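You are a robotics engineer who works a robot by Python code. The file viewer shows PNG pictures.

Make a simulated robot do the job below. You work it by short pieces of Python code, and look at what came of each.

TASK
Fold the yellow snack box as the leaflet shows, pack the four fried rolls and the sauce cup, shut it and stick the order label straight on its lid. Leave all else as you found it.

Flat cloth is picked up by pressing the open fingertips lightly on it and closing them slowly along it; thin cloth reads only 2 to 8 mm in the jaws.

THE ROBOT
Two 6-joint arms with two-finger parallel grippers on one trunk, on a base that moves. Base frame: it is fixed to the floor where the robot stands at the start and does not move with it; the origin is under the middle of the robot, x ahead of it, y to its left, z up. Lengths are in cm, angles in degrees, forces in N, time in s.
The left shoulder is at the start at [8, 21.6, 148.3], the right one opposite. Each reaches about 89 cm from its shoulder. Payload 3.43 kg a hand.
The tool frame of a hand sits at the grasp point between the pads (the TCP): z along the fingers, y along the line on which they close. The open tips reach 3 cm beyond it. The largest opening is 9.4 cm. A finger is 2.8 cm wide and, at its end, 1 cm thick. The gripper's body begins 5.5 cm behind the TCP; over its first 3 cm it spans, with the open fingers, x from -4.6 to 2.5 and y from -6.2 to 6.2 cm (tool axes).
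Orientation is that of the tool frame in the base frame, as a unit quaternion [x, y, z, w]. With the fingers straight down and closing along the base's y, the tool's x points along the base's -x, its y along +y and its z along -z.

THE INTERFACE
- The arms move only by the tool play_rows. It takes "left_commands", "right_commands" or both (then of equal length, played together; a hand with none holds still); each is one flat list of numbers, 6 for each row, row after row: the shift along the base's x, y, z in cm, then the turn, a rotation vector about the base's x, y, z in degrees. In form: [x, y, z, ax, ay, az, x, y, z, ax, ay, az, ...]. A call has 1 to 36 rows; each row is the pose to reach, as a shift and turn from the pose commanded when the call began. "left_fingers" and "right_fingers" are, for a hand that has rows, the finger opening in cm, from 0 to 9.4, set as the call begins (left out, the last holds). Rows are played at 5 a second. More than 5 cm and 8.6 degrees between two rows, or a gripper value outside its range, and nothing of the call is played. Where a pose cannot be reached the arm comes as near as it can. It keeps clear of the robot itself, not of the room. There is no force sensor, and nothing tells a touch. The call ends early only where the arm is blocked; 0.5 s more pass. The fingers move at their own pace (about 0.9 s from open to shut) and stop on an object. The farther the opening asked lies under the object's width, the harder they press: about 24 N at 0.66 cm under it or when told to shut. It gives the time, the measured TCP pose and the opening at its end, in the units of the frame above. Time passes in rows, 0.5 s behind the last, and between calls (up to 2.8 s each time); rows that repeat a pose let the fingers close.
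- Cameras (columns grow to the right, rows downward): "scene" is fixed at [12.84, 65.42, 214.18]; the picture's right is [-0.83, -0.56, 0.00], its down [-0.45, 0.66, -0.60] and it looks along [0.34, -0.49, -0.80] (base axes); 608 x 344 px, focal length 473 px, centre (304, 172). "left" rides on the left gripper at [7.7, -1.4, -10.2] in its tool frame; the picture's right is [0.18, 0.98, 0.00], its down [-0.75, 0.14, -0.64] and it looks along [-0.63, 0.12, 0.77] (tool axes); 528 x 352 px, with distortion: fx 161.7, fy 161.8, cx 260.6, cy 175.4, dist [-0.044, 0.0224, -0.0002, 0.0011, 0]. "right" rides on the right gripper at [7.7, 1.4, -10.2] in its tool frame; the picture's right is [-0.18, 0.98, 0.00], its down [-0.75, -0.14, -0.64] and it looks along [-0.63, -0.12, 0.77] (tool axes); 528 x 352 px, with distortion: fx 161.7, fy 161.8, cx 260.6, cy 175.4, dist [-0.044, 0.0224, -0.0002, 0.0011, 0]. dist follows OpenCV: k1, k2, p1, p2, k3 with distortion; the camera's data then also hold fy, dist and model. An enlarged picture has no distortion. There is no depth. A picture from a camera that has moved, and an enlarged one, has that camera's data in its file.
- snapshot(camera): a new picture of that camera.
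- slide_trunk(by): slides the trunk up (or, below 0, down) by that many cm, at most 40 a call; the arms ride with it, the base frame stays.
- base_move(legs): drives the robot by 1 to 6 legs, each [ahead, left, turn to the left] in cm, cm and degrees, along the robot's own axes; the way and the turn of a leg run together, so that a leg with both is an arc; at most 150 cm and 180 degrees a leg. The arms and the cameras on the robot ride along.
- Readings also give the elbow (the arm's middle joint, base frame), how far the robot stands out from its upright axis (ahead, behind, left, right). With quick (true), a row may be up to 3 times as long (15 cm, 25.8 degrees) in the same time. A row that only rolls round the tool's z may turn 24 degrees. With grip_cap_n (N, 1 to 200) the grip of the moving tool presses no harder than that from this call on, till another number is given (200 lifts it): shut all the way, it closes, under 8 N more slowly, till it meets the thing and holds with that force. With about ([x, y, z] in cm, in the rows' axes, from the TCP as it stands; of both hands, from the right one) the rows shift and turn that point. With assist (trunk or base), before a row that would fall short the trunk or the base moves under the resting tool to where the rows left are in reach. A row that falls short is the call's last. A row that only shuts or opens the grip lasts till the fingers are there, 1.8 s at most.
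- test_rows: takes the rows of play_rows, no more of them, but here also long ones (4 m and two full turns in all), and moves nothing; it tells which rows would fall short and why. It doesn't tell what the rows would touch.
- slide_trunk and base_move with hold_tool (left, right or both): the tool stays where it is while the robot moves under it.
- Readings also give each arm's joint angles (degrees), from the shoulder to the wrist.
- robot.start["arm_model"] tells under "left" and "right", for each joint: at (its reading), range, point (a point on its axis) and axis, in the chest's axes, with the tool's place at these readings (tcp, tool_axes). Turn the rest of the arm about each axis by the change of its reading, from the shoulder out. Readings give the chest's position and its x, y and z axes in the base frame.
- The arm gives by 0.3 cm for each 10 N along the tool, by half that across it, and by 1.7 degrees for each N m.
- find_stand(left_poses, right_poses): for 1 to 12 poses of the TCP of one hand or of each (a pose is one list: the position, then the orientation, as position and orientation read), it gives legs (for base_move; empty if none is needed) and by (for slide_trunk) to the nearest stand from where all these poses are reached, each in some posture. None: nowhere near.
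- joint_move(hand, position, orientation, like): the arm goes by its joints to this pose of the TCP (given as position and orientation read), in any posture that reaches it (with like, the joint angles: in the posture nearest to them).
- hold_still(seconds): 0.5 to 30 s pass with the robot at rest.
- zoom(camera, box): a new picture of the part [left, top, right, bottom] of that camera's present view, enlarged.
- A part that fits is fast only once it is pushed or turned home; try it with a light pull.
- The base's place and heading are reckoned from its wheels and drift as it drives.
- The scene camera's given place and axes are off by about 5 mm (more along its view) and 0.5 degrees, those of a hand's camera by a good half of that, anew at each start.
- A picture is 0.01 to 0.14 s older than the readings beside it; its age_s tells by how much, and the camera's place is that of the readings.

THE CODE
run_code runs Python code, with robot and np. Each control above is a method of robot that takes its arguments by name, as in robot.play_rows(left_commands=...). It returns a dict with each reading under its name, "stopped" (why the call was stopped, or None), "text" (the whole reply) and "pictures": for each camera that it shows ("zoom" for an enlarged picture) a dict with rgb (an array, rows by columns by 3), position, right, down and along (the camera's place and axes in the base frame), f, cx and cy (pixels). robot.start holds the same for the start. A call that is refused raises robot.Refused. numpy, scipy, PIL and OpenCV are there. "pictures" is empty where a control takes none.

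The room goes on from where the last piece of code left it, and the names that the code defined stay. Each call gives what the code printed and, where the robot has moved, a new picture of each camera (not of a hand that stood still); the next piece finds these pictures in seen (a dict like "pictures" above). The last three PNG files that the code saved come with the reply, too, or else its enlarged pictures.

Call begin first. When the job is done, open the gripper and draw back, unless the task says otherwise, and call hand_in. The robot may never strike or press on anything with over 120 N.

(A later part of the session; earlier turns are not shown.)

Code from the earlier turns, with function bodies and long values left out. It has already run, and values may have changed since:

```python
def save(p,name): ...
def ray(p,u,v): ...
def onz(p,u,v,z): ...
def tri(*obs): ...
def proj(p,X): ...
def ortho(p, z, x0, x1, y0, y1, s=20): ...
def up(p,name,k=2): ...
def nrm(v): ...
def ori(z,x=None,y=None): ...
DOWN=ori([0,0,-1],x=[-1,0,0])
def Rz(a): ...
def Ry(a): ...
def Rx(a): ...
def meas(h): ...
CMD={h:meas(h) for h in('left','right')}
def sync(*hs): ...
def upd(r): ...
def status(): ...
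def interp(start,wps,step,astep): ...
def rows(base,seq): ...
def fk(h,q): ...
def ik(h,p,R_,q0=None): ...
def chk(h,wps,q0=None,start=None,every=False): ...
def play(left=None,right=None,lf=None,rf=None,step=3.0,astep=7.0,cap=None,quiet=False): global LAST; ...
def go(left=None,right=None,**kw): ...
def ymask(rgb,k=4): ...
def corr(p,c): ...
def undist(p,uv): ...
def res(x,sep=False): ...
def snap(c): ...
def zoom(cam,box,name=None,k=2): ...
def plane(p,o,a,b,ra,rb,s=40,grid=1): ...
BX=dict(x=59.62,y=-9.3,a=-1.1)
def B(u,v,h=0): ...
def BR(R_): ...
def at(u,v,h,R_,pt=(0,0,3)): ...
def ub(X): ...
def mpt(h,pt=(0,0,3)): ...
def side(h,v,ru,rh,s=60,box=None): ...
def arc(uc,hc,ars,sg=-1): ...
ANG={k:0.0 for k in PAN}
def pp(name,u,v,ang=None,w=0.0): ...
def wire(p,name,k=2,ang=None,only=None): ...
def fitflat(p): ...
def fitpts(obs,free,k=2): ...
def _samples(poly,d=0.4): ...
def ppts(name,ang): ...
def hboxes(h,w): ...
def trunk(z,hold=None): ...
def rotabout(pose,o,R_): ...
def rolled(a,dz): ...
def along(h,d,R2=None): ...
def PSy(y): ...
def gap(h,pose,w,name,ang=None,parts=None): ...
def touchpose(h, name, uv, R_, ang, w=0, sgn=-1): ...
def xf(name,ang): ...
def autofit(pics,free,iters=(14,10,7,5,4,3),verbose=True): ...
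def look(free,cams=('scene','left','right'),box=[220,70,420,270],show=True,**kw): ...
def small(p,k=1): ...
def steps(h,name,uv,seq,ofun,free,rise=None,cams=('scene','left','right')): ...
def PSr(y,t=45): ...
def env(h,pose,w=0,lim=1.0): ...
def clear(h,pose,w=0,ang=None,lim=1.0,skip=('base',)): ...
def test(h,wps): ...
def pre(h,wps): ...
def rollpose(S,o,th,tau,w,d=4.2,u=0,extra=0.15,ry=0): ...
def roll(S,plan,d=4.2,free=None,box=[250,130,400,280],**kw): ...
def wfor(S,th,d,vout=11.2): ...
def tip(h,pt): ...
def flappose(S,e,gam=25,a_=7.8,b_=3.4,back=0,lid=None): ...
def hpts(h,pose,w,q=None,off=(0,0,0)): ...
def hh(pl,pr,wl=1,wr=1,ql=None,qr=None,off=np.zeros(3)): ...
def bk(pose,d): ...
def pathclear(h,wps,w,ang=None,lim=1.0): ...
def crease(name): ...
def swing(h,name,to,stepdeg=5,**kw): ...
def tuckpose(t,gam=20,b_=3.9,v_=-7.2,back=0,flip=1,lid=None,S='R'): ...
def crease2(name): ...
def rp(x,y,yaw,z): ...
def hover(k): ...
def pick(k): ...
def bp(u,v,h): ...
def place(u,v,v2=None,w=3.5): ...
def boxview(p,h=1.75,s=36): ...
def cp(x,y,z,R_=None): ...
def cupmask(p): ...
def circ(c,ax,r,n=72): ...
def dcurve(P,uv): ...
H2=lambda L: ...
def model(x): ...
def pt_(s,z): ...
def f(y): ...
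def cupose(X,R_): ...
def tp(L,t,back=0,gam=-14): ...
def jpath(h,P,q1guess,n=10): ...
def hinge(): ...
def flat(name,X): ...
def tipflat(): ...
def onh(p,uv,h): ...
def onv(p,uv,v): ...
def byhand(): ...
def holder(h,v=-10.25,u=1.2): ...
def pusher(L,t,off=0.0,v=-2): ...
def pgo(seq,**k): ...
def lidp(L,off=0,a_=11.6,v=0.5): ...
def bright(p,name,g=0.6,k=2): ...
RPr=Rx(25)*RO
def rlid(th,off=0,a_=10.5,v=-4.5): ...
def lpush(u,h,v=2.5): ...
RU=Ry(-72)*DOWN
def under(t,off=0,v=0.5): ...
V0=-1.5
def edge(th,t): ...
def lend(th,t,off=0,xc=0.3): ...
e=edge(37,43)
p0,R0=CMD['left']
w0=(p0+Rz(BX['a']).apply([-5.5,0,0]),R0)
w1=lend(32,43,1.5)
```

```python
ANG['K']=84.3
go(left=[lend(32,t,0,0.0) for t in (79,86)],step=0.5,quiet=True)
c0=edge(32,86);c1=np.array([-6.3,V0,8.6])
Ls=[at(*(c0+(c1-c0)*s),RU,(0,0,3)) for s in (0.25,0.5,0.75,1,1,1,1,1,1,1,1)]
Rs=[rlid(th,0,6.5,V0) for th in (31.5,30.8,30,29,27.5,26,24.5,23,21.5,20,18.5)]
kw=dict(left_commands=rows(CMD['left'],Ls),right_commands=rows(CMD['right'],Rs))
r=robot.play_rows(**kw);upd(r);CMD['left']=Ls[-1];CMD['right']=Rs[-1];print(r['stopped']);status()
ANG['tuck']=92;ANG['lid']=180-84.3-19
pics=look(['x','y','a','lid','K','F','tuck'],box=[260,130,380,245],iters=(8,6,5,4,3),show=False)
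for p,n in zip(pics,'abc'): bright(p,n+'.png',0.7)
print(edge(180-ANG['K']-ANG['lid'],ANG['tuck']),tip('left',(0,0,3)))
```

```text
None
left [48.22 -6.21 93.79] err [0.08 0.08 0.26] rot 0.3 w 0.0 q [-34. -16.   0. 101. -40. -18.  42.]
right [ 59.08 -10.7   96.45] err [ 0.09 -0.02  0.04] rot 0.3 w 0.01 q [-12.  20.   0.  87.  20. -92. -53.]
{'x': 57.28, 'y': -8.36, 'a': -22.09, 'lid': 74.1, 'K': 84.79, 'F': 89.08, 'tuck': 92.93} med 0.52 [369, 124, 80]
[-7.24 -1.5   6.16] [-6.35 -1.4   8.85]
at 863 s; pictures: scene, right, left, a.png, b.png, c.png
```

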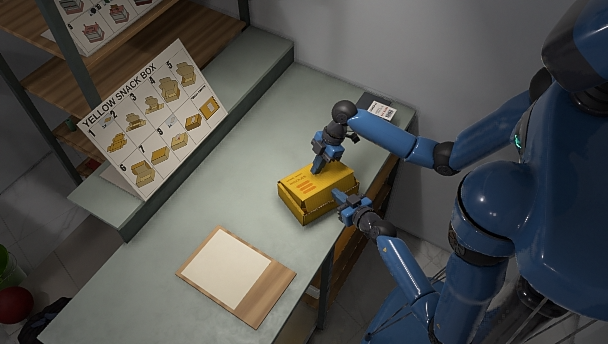

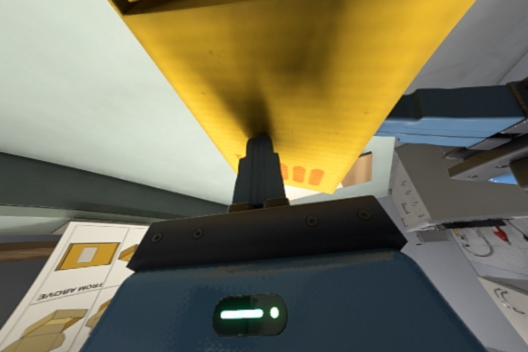

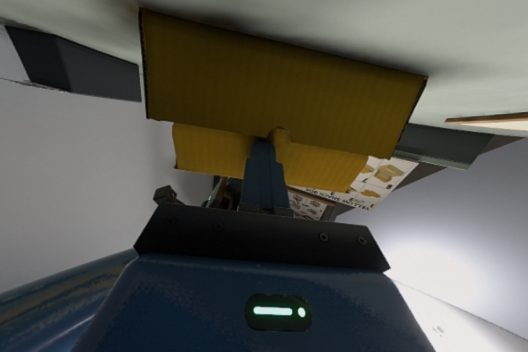

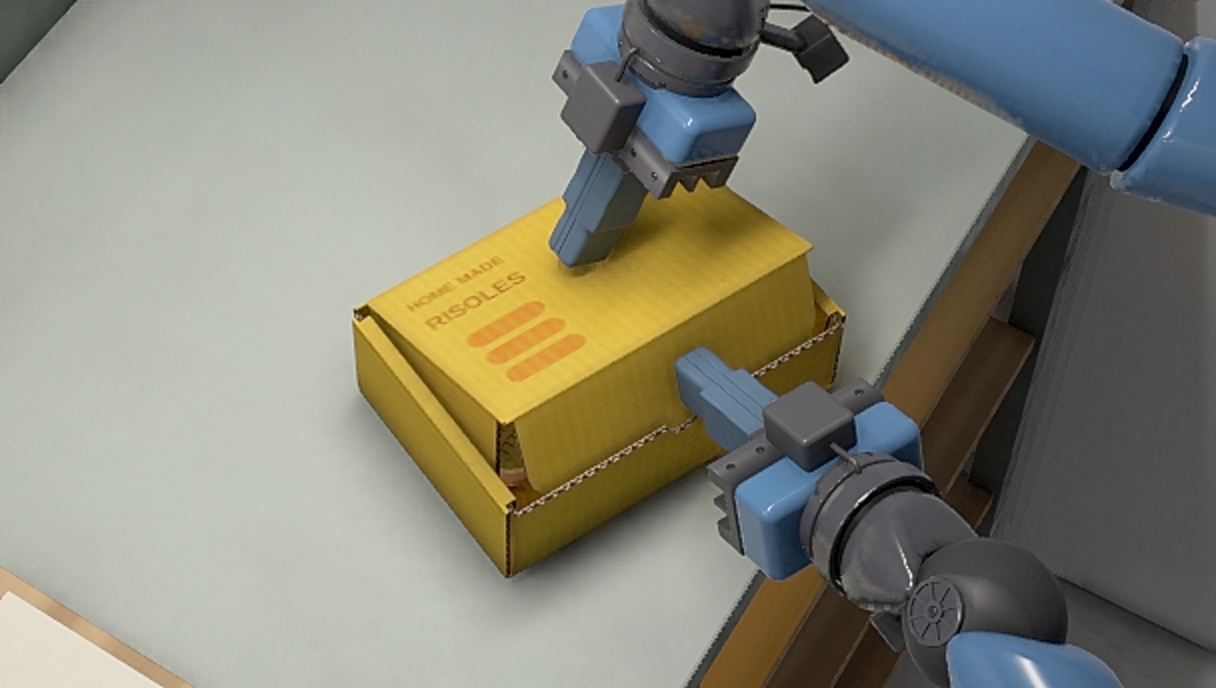

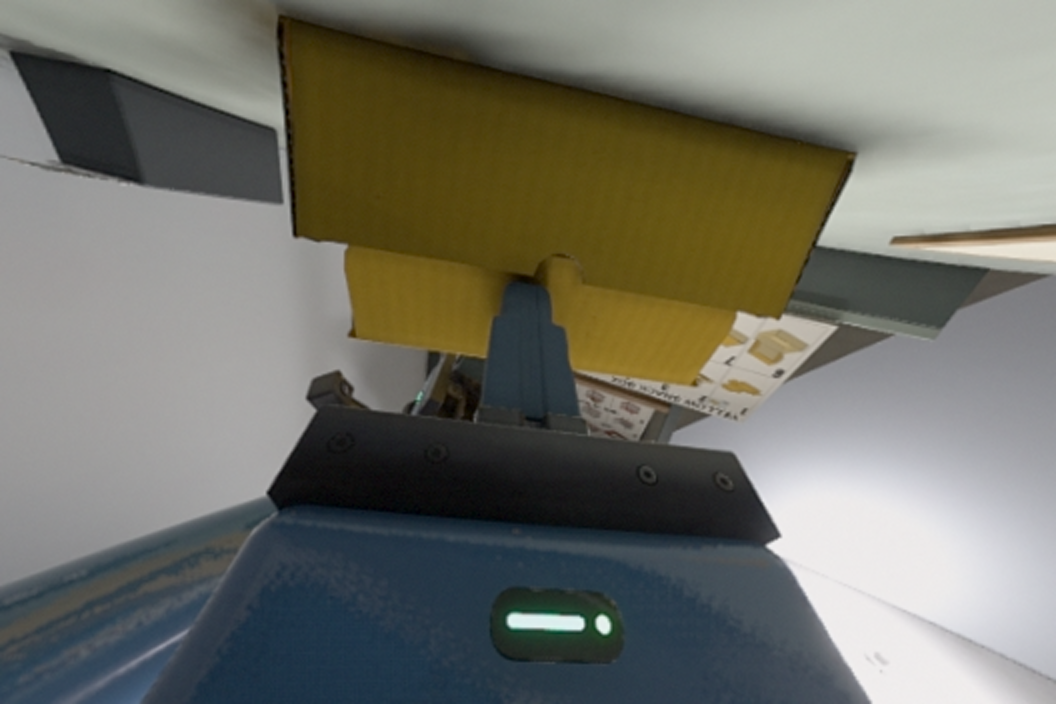

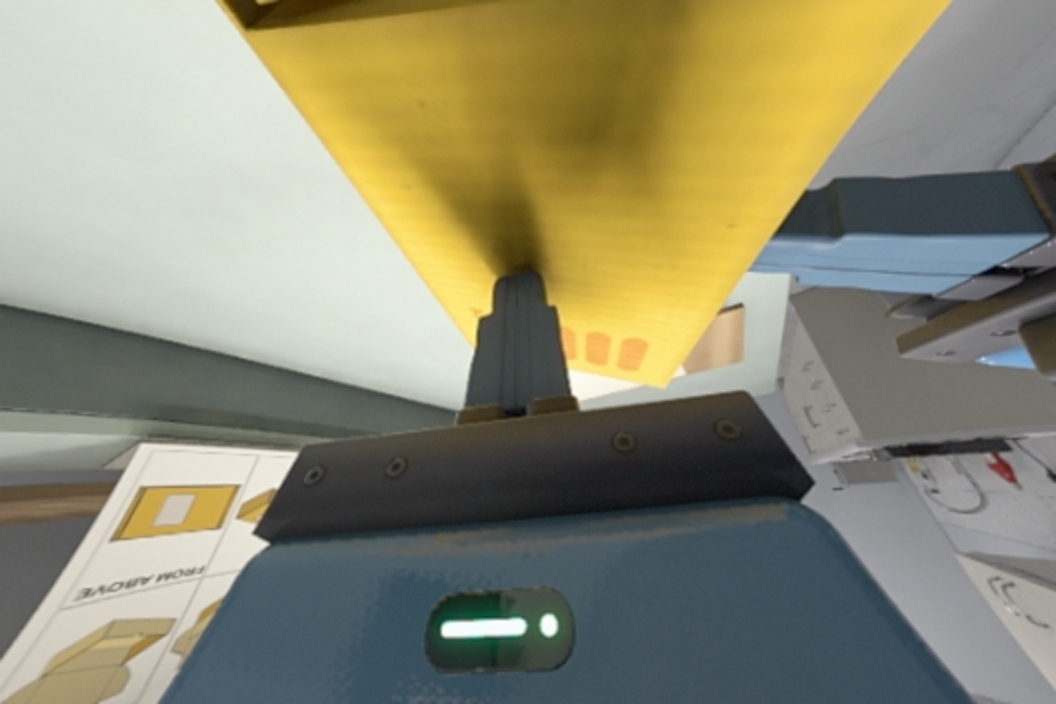

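```python
p0,R0=CMD['left']
go(left=[(p0+Rz(BX['a']).apply([-3,0,1.0]),R0)],right=[rlid(th,0,6.5,V0) for th in (16,13)],step=0.4,quiet=True)
go(right=[rlid(th,0,6.5,V0) for th in (10,7,4,2,0,-1)],step=0.3)
ANG['tuck']=85;ANG['lid']=180-84.3-0
pics=look(['x','y','a','lid','K','F'],box=[260,130,380,245],iters=(6,5,4,3),show=False)
for p,n in zip(pics,'abc'): bright(p,n+'.png',0.7)
print(tip('right',(1.4,0,3)))
```

```text
left [45.44 -5.03 94.52] err [ 0.08  0.13 -0.01] rot 0.2 w 0.0 q [-35. -21.   0. 106. -42. -19.  45.]
right [ 58.63 -10.65  94.36] err [-0.05 -0.1   0.11] rot 0.2 w 0.01 q [-12.  19.   0.  84.  20. -89. -54.]
{'x': 57.31, 'y': -8.36, 'a': -22.29, 'lid': 95.14, 'K': 85.01, 'F': 86.92} med 0.52 [352, 81, 152]
[ 2.09 -1.63  7.05]
at 867 s; pictures: scene, right, left, a.png, b.png, c.png
```

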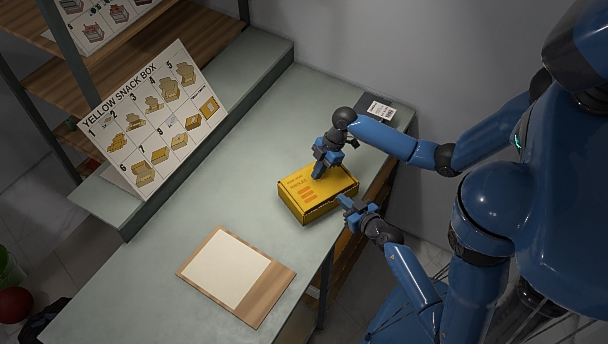

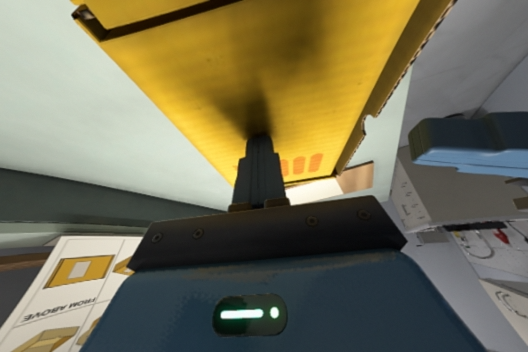

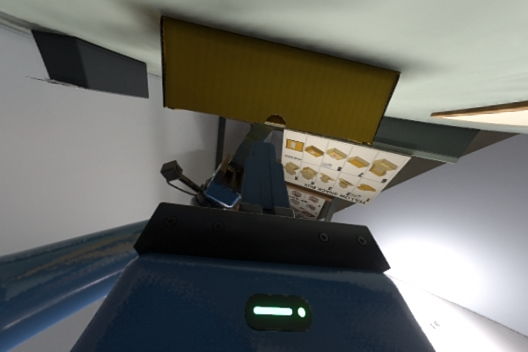

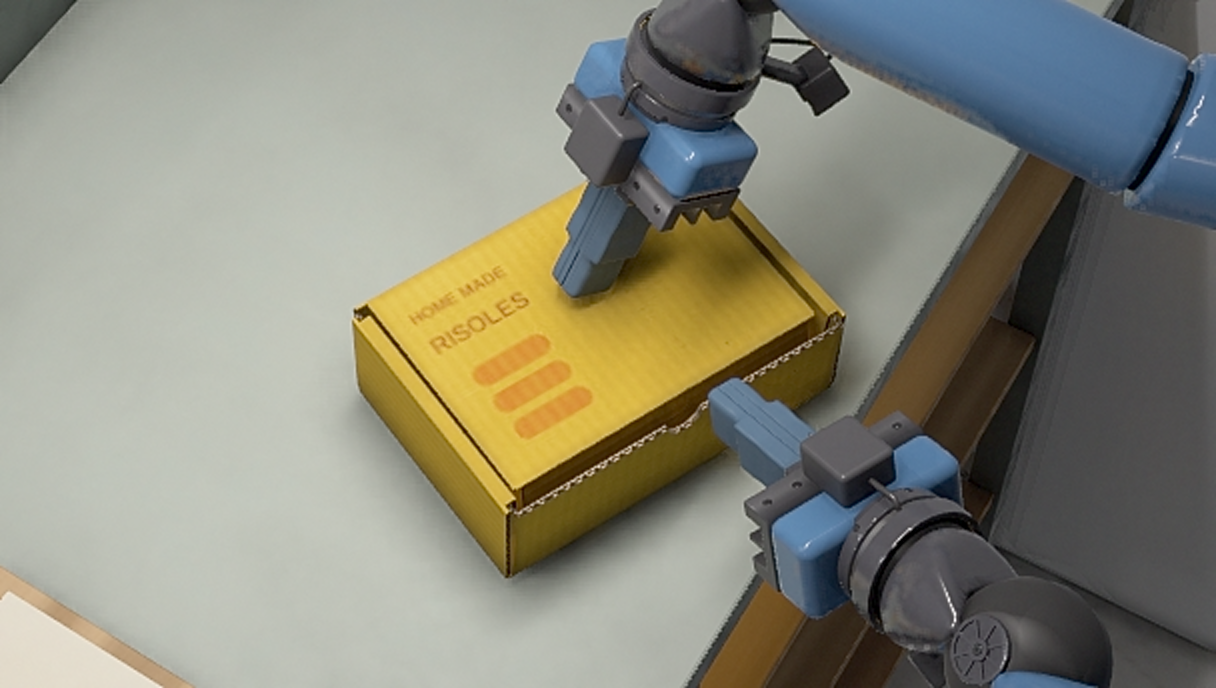

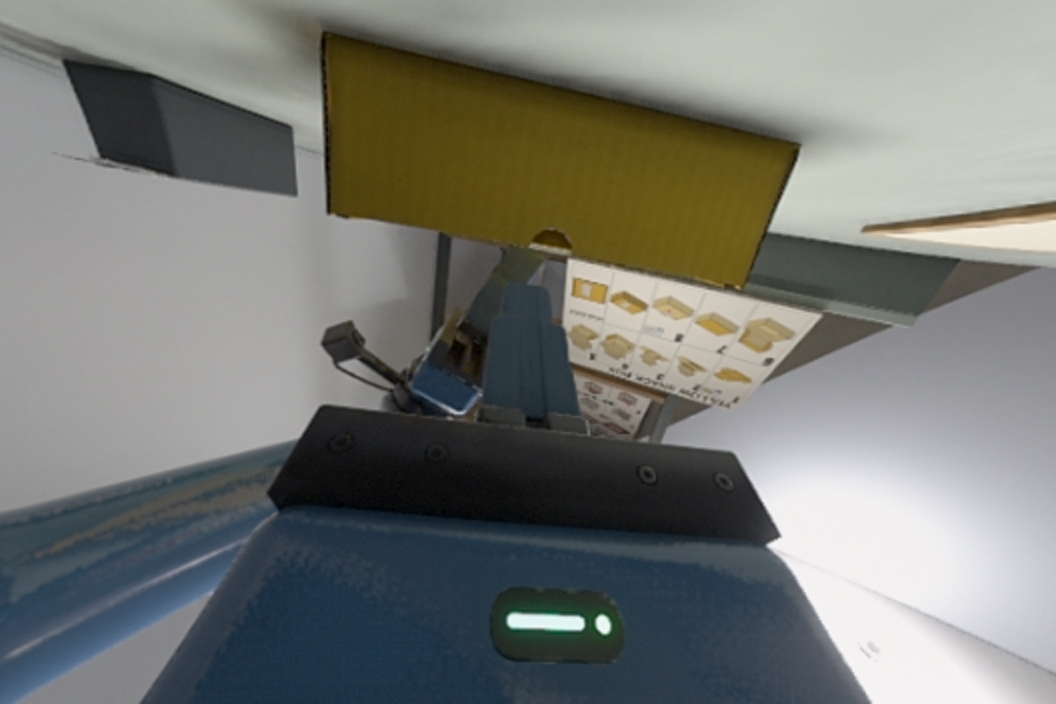

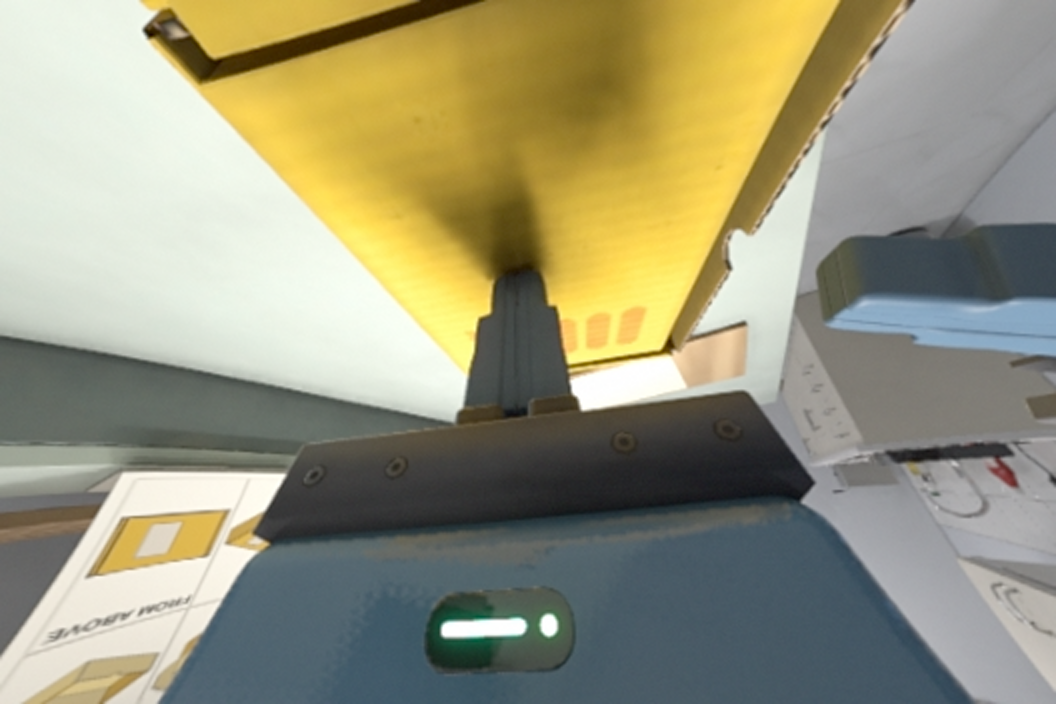

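```python
BX.update(x=57.27,y=-8.36,a=-22.15);ANG.update(K=84.8,lid=95.5,F=87.2)
def lf_(u,h=5.9): return at(u,V0,h,RU,(-1.1,0,3))
pR,RR=CMD['right']
go(left=[lf_(-9.5,6.6),lf_(-8.2,6.3)],right=[(pR+[0,0,-0.15],RR)],step=1.0)
go(left=[lf_(-7.5,6.3),lf_(-7.1,6.3),lf_(-6.7,6.3)],step=0.15)
pics=look(['x','y','a','lid','K','F'],box=[260,130,380,245],iters=(6,5,4,3),show=False)
for p,n in zip(pics,'abc'): bright(p,n+'.png',0.7)
print(tip('right',(1.4,0,3)),tip('left',(-1.1,0,3)))
```

```text
left [46.27 -5.57 90.28] err [ 0.12 -0.12  0.1 ] rot 0.3 w 0.0 q [-34. -18.   0.  96. -62. -14.  65.]
right [ 58.79 -10.76  94.22] err [ 0.11 -0.21  0.12] rot 0.2 w 0.01 q [-12.  19.   0.  84.  20. -89. -54.]
left [47.49 -5.89 90.3 ] err [-0.05  0.13  0.12] rot 0.3 w 0.0 q [-34. -16.   0.  95. -57. -14.  60.]
right [ 58.71 -10.83  94.15] err [ 0.03 -0.28  0.05] rot 0.5 w 0.01 q [-12.  19.   0.  84.  20. -89. -54.]
{'x': 57.64, 'y': -8.47, 'a': -22.17, 'lid': 95.69, 'K': 86.14, 'F': 91.24} med 0.59 [325, 137, 158]
[ 1.9  -1.8   6.84] [-7.18 -1.42  6.41]
at 871 s; pictures: scene, left, a.png, b.png, c.png
```

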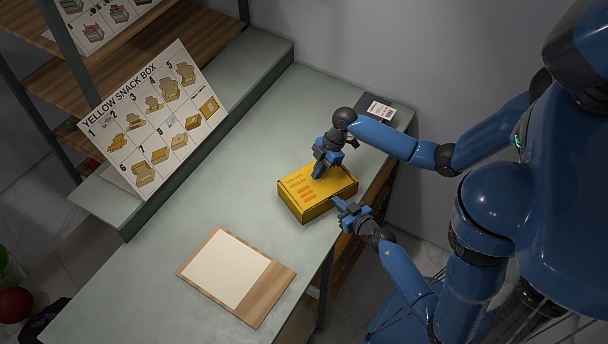

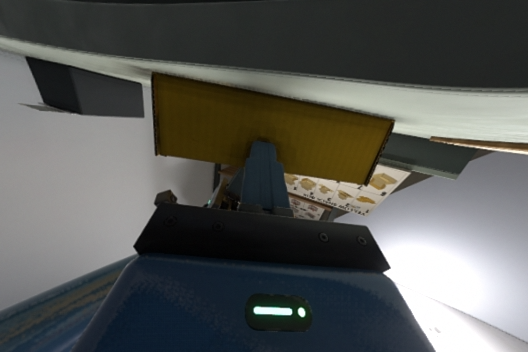

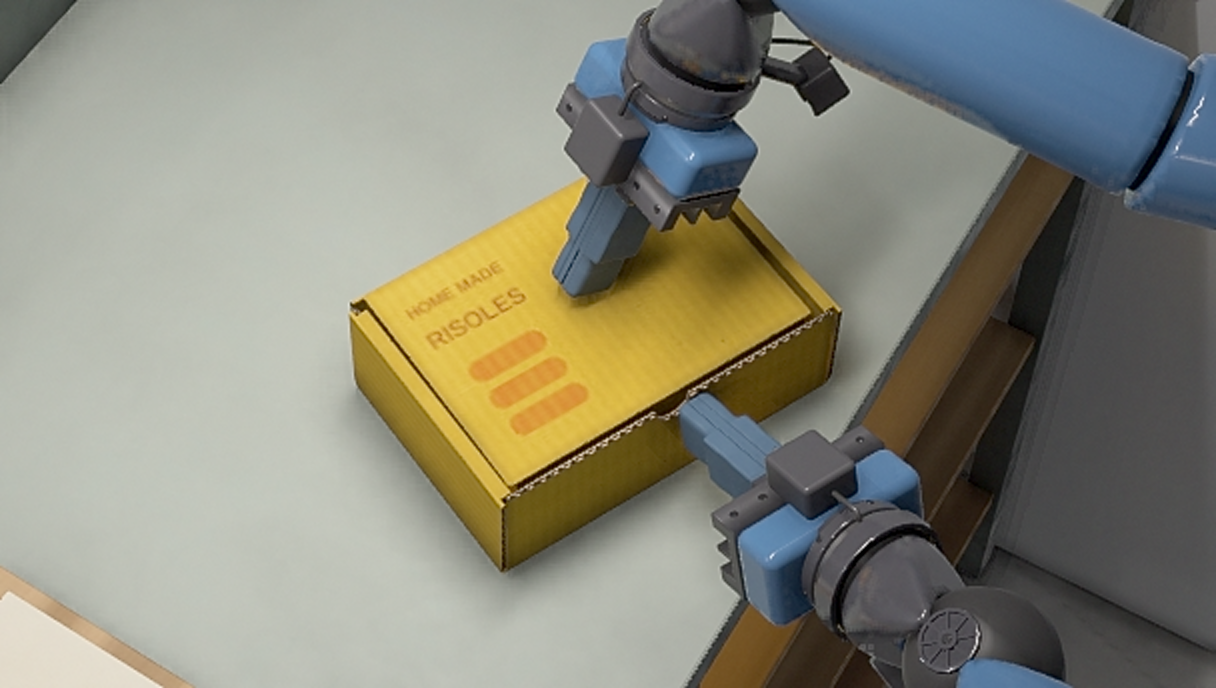

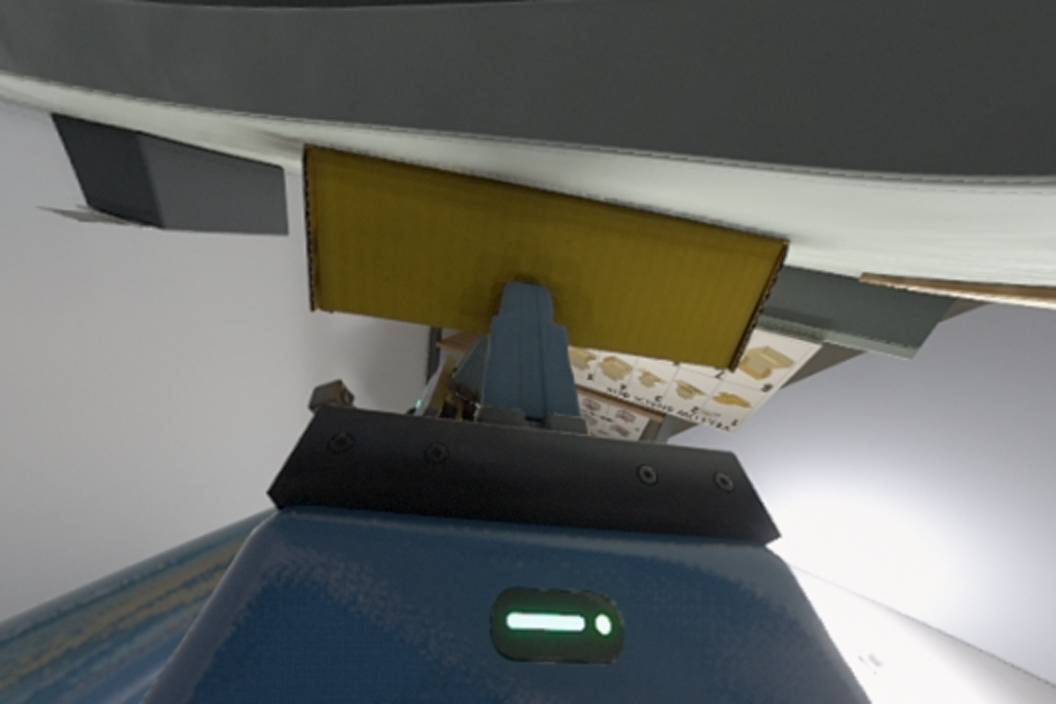

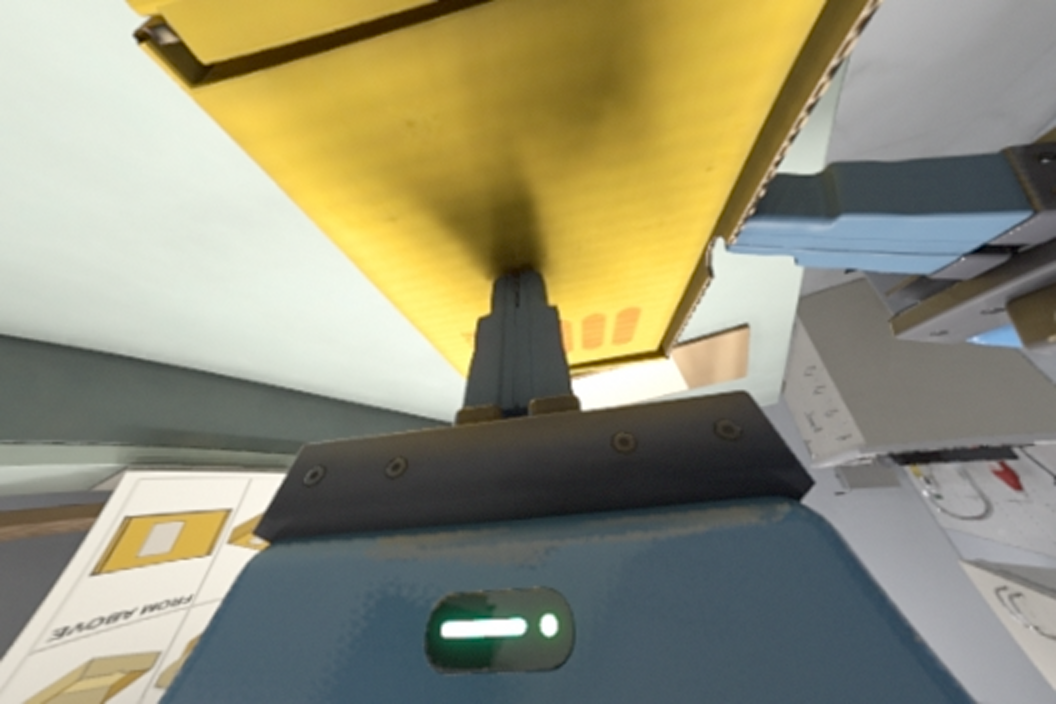

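```python
upd(robot.hold_still(seconds=15))
p0,R0=CMD['left'];pR,RR=CMD['right']
go(left=[(p0+Rz(BX['a']).apply([-1.5,0,0.3]),R0)],step=0.3,quiet=True)
go(right=[(pR+[0,0,1.1],RR)],step=0.15)
upd(robot.hold_still(seconds=2))
pics=look(['x','y','a','lid','K','F'],box=[260,130,380,245],iters=(6,5,4,3),show=False)
for p,n in zip(pics,'abc'): bright(p,n+'.png',0.7)
print(tip('right',(1.4,0,3)),180-ANG['K']-ANG['lid'])
```

```text
left [46.21 -5.51 90.48] err [ 0.06 -0.06 -0.  ] rot 0.2 w 0.0 q [-35. -18.   0.  97. -60. -14.  63.]
right [ 58.74 -10.73  95.23] err [ 0.06 -0.18  0.03] rot 0.3 w 0.01 q [-12.  19.   0.  85.  20. -90. -53.]
{'x': 57.69, 'y': -8.53, 'a': -22.29, 'lid': 96.0, 'K': 85.3, 'F': 92.86} med 0.52 [332, 108, 145]
[ 1.82 -1.64  7.88] -1.3024900190405475
at 892 s; pictures: scene, right, left, a.png, b.png, c.png
```

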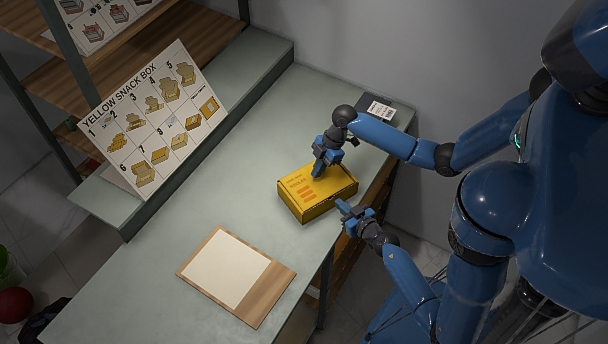

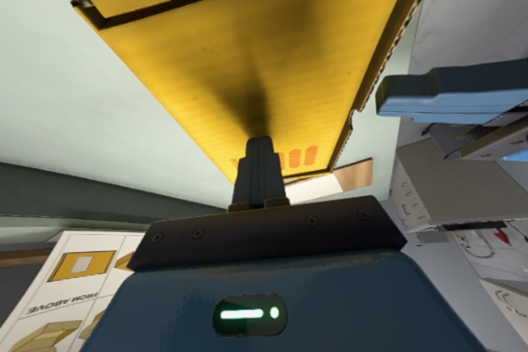

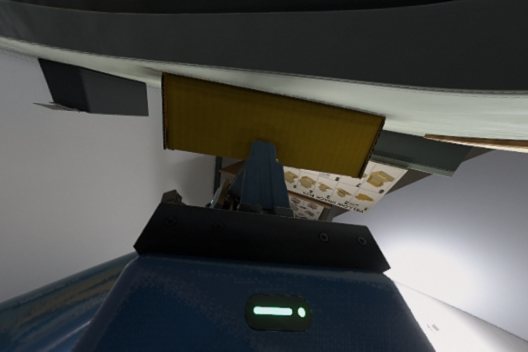

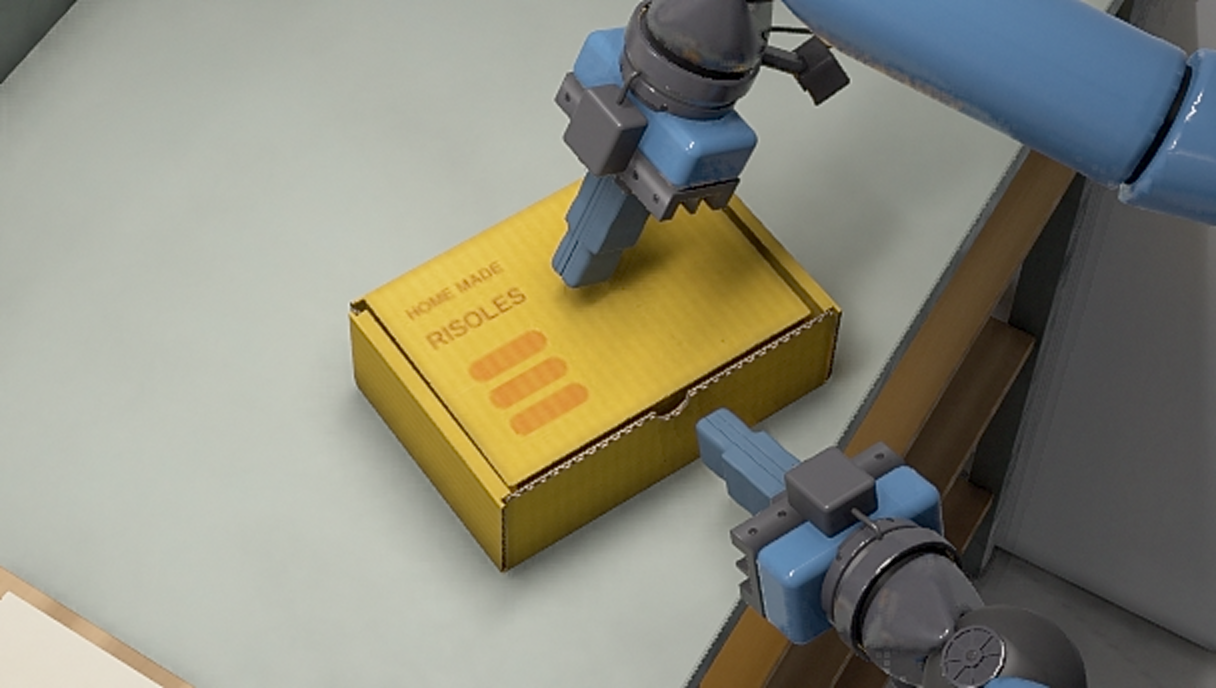

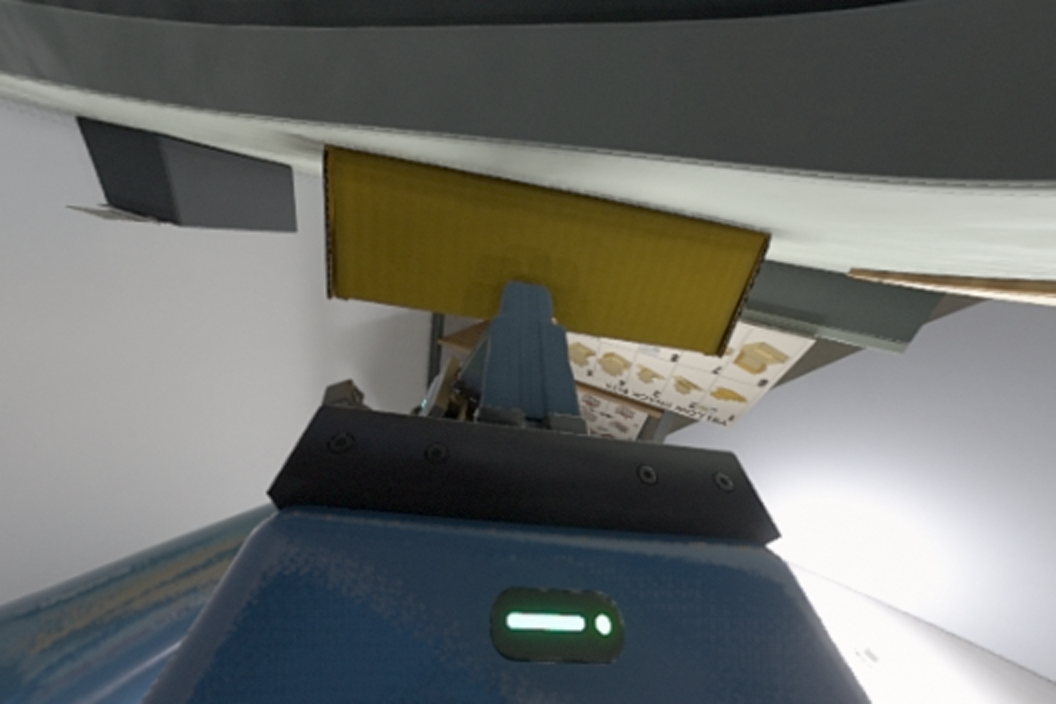

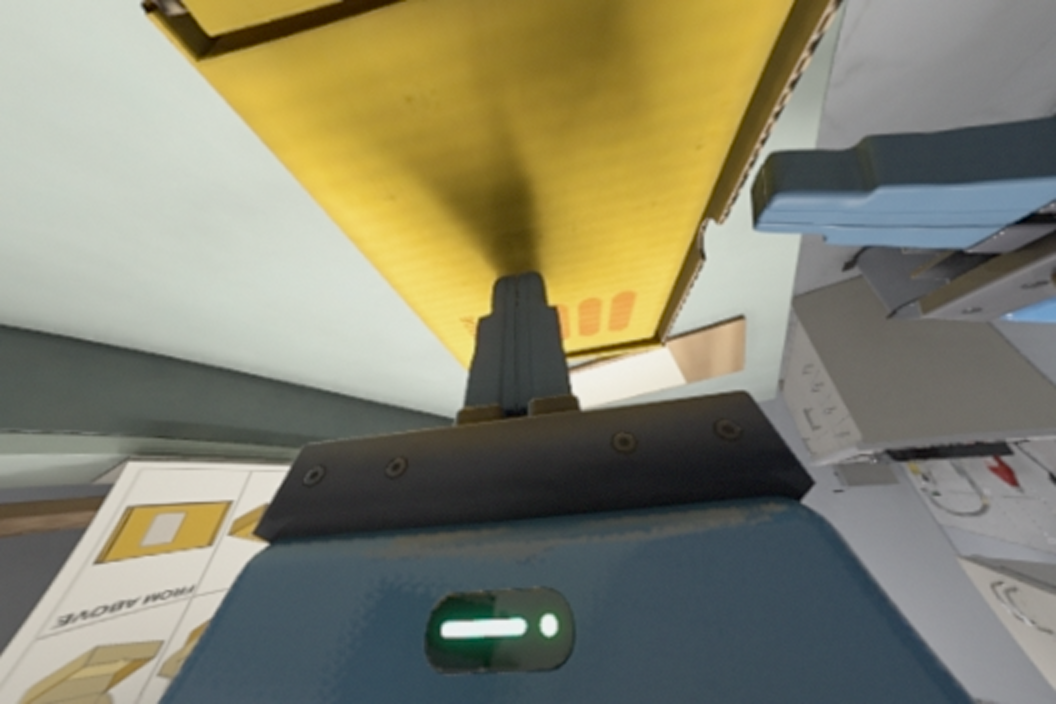

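```python
BX.update(x=57.62,y=-8.48,a=-22.2);ANG.update(K=85.7,lid=95.7,F=91,tuck=86)
def rb(u,h=5.3): return at(u,V0,h,RPr,(1.4,1.0,3))
print(pre('right',[rb(9.5,9),rb(9.0)]))
pathclear('right',[rb(9.2,9),rb(9.0)],0)
go(right=[rb(9.2,9),rb(9.0)],left=[lf_(-7.45,6.2)],step=1.5)
go(right=[rb(8.2),rb(7.8),rb(7.4),rb(7.1)],left=[lf_(-7.25,6.2)],step=0.15)
ANG.update(K=88,lid=93)
pics=look(['x','y','a','lid','K','F'],box=[260,130,380,245],iters=(6,5,4,3),show=False)
for p,n in zip(pics,'abc'): bright(p,n+'.png',0.7)
print(tip('right',(1.4,1,3)),180-ANG['K']-ANG['lid'])
```

```text
[]
left [47.36 -5.84 90.04] err [ 0.16  0.01 -0.04] rot 0.2 w 0.0 q [-34. -16.   0.  95. -59. -14.  62.]
right [ 66.33 -13.94  92.46] err [ 0.02 -0.29 -0.15] rot 0.3 w 0.01 q [ -7.  32.   0.  61.  22. -81. -62.]
left [47.36 -5.85 90.12] err [-0.02  0.07  0.04] rot 0.2 w 0.0 q [-34. -16.   0.  94. -59. -14.  62.]
right [ 64.7  -13.12  92.67] err [ 0.15 -0.19  0.06] rot 0.4 w 0.01 q [ -8.  28.   0.  67.  21. -82. -60.]
{'x': 57.55, 'y': -8.46, 'a': -22.3, 'lid': 91.25, 'K': 89.45, 'F': 90.65} med 0.52 [361, 130, 145]
[ 7.4  -1.62  5.36] -0.7031886783270238
at 897 s; pictures: scene, right, left, a.png, b.png, c.png
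```

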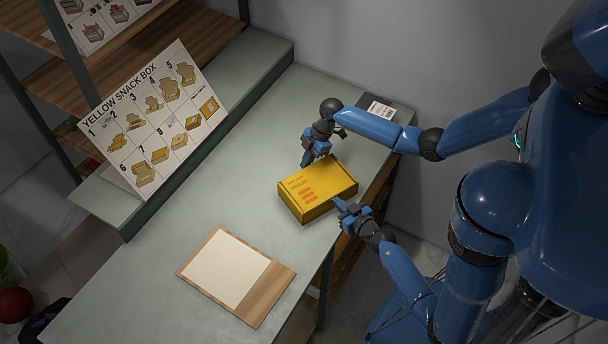

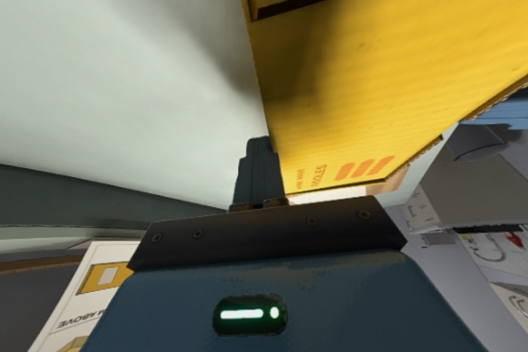

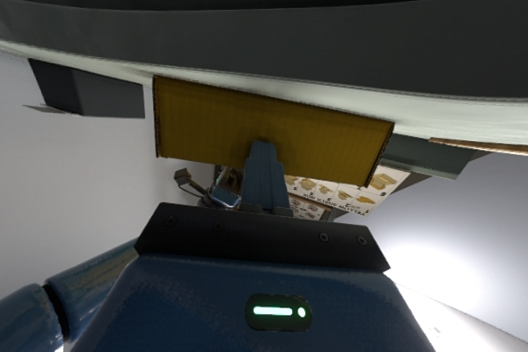

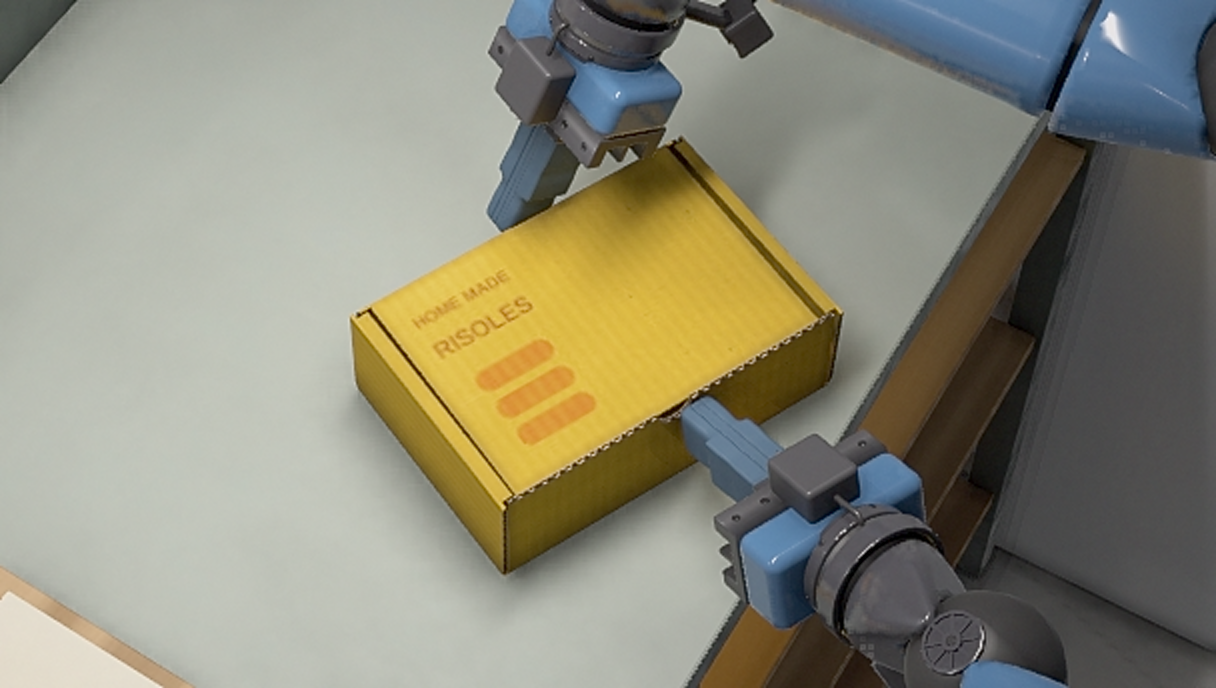

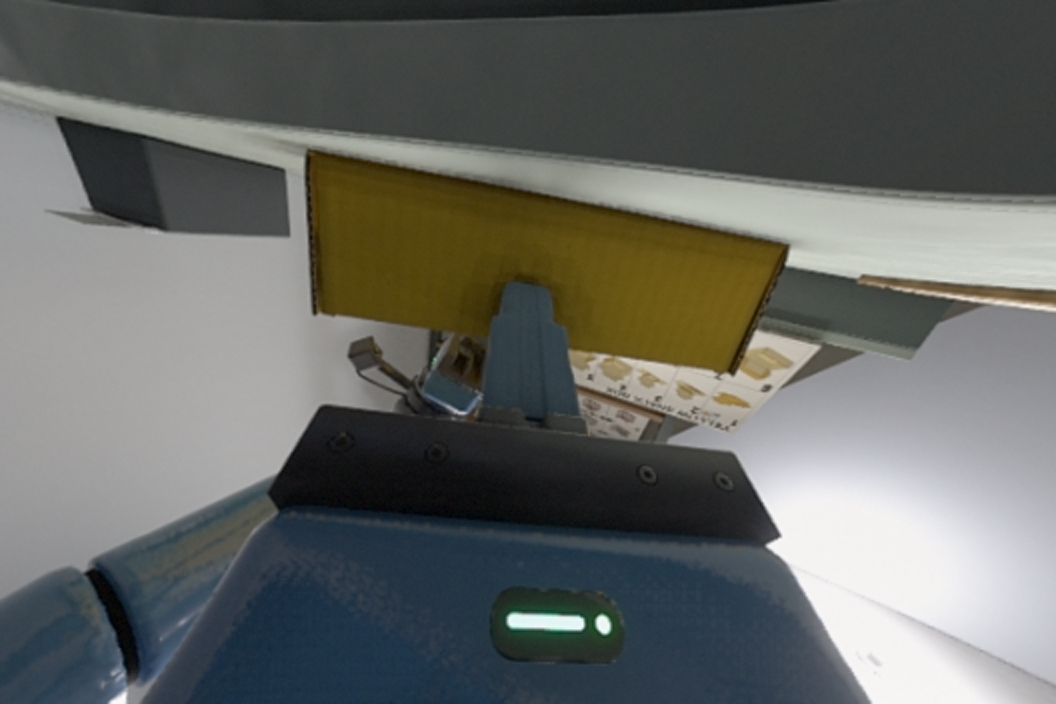

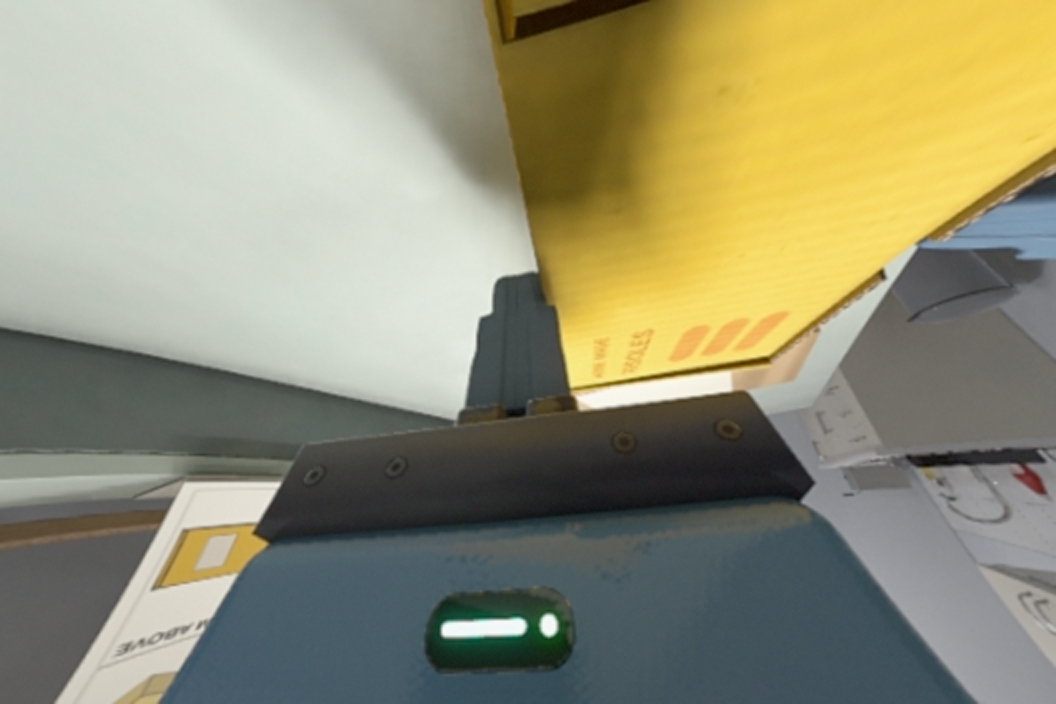

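```python
upd(robot.hold_still(seconds=10))
go(right=[rb(8.6)],left=[lf_(-8.6,6.3)],step=0.3,quiet=True)
go(right=[rb(9.2,9),at(6,-8,16,RPr)],left=[at(-11,0,11,RU),at(-10,8,17,Ry(-35)*DOWN)],step=2)
upd(robot.hold_still(seconds=5))
pics=look(['x','y','a','lid','K','F'],box=[260,130,380,245],iters=(6,5,4,3),show=False)
print(180-ANG['K']-ANG['lid'])
bright(pics[0],'a.png',0.7)
zoom('scene',[160,70,235,145],'b.png')
zoom('scene',[350,85,410,135],'c.png')
```

```text
left [ 49.86   3.42 103.56] err [0.12 0.03 0.1 ] rot 0.3 w 0.0 q [-13.  -3.   0. 126.   5. -88.  -8.]
right [ 59.6  -19.33 102.69] err [ 0.01 -0.02 -0.03] rot 0.5 w 0.01 q [  -1.   22.    0.   95.   23. -106.  -58.]
{'x': 57.47, 'y': -8.38, 'a': -22.44, 'lid': 89.76, 'K': 91.17, 'F': 90.83} med 0.47 [259, 400, 287]
-0.9284430459779855
at 916 s; pictures: scene, right, left, a.png, b.png, c.png
```

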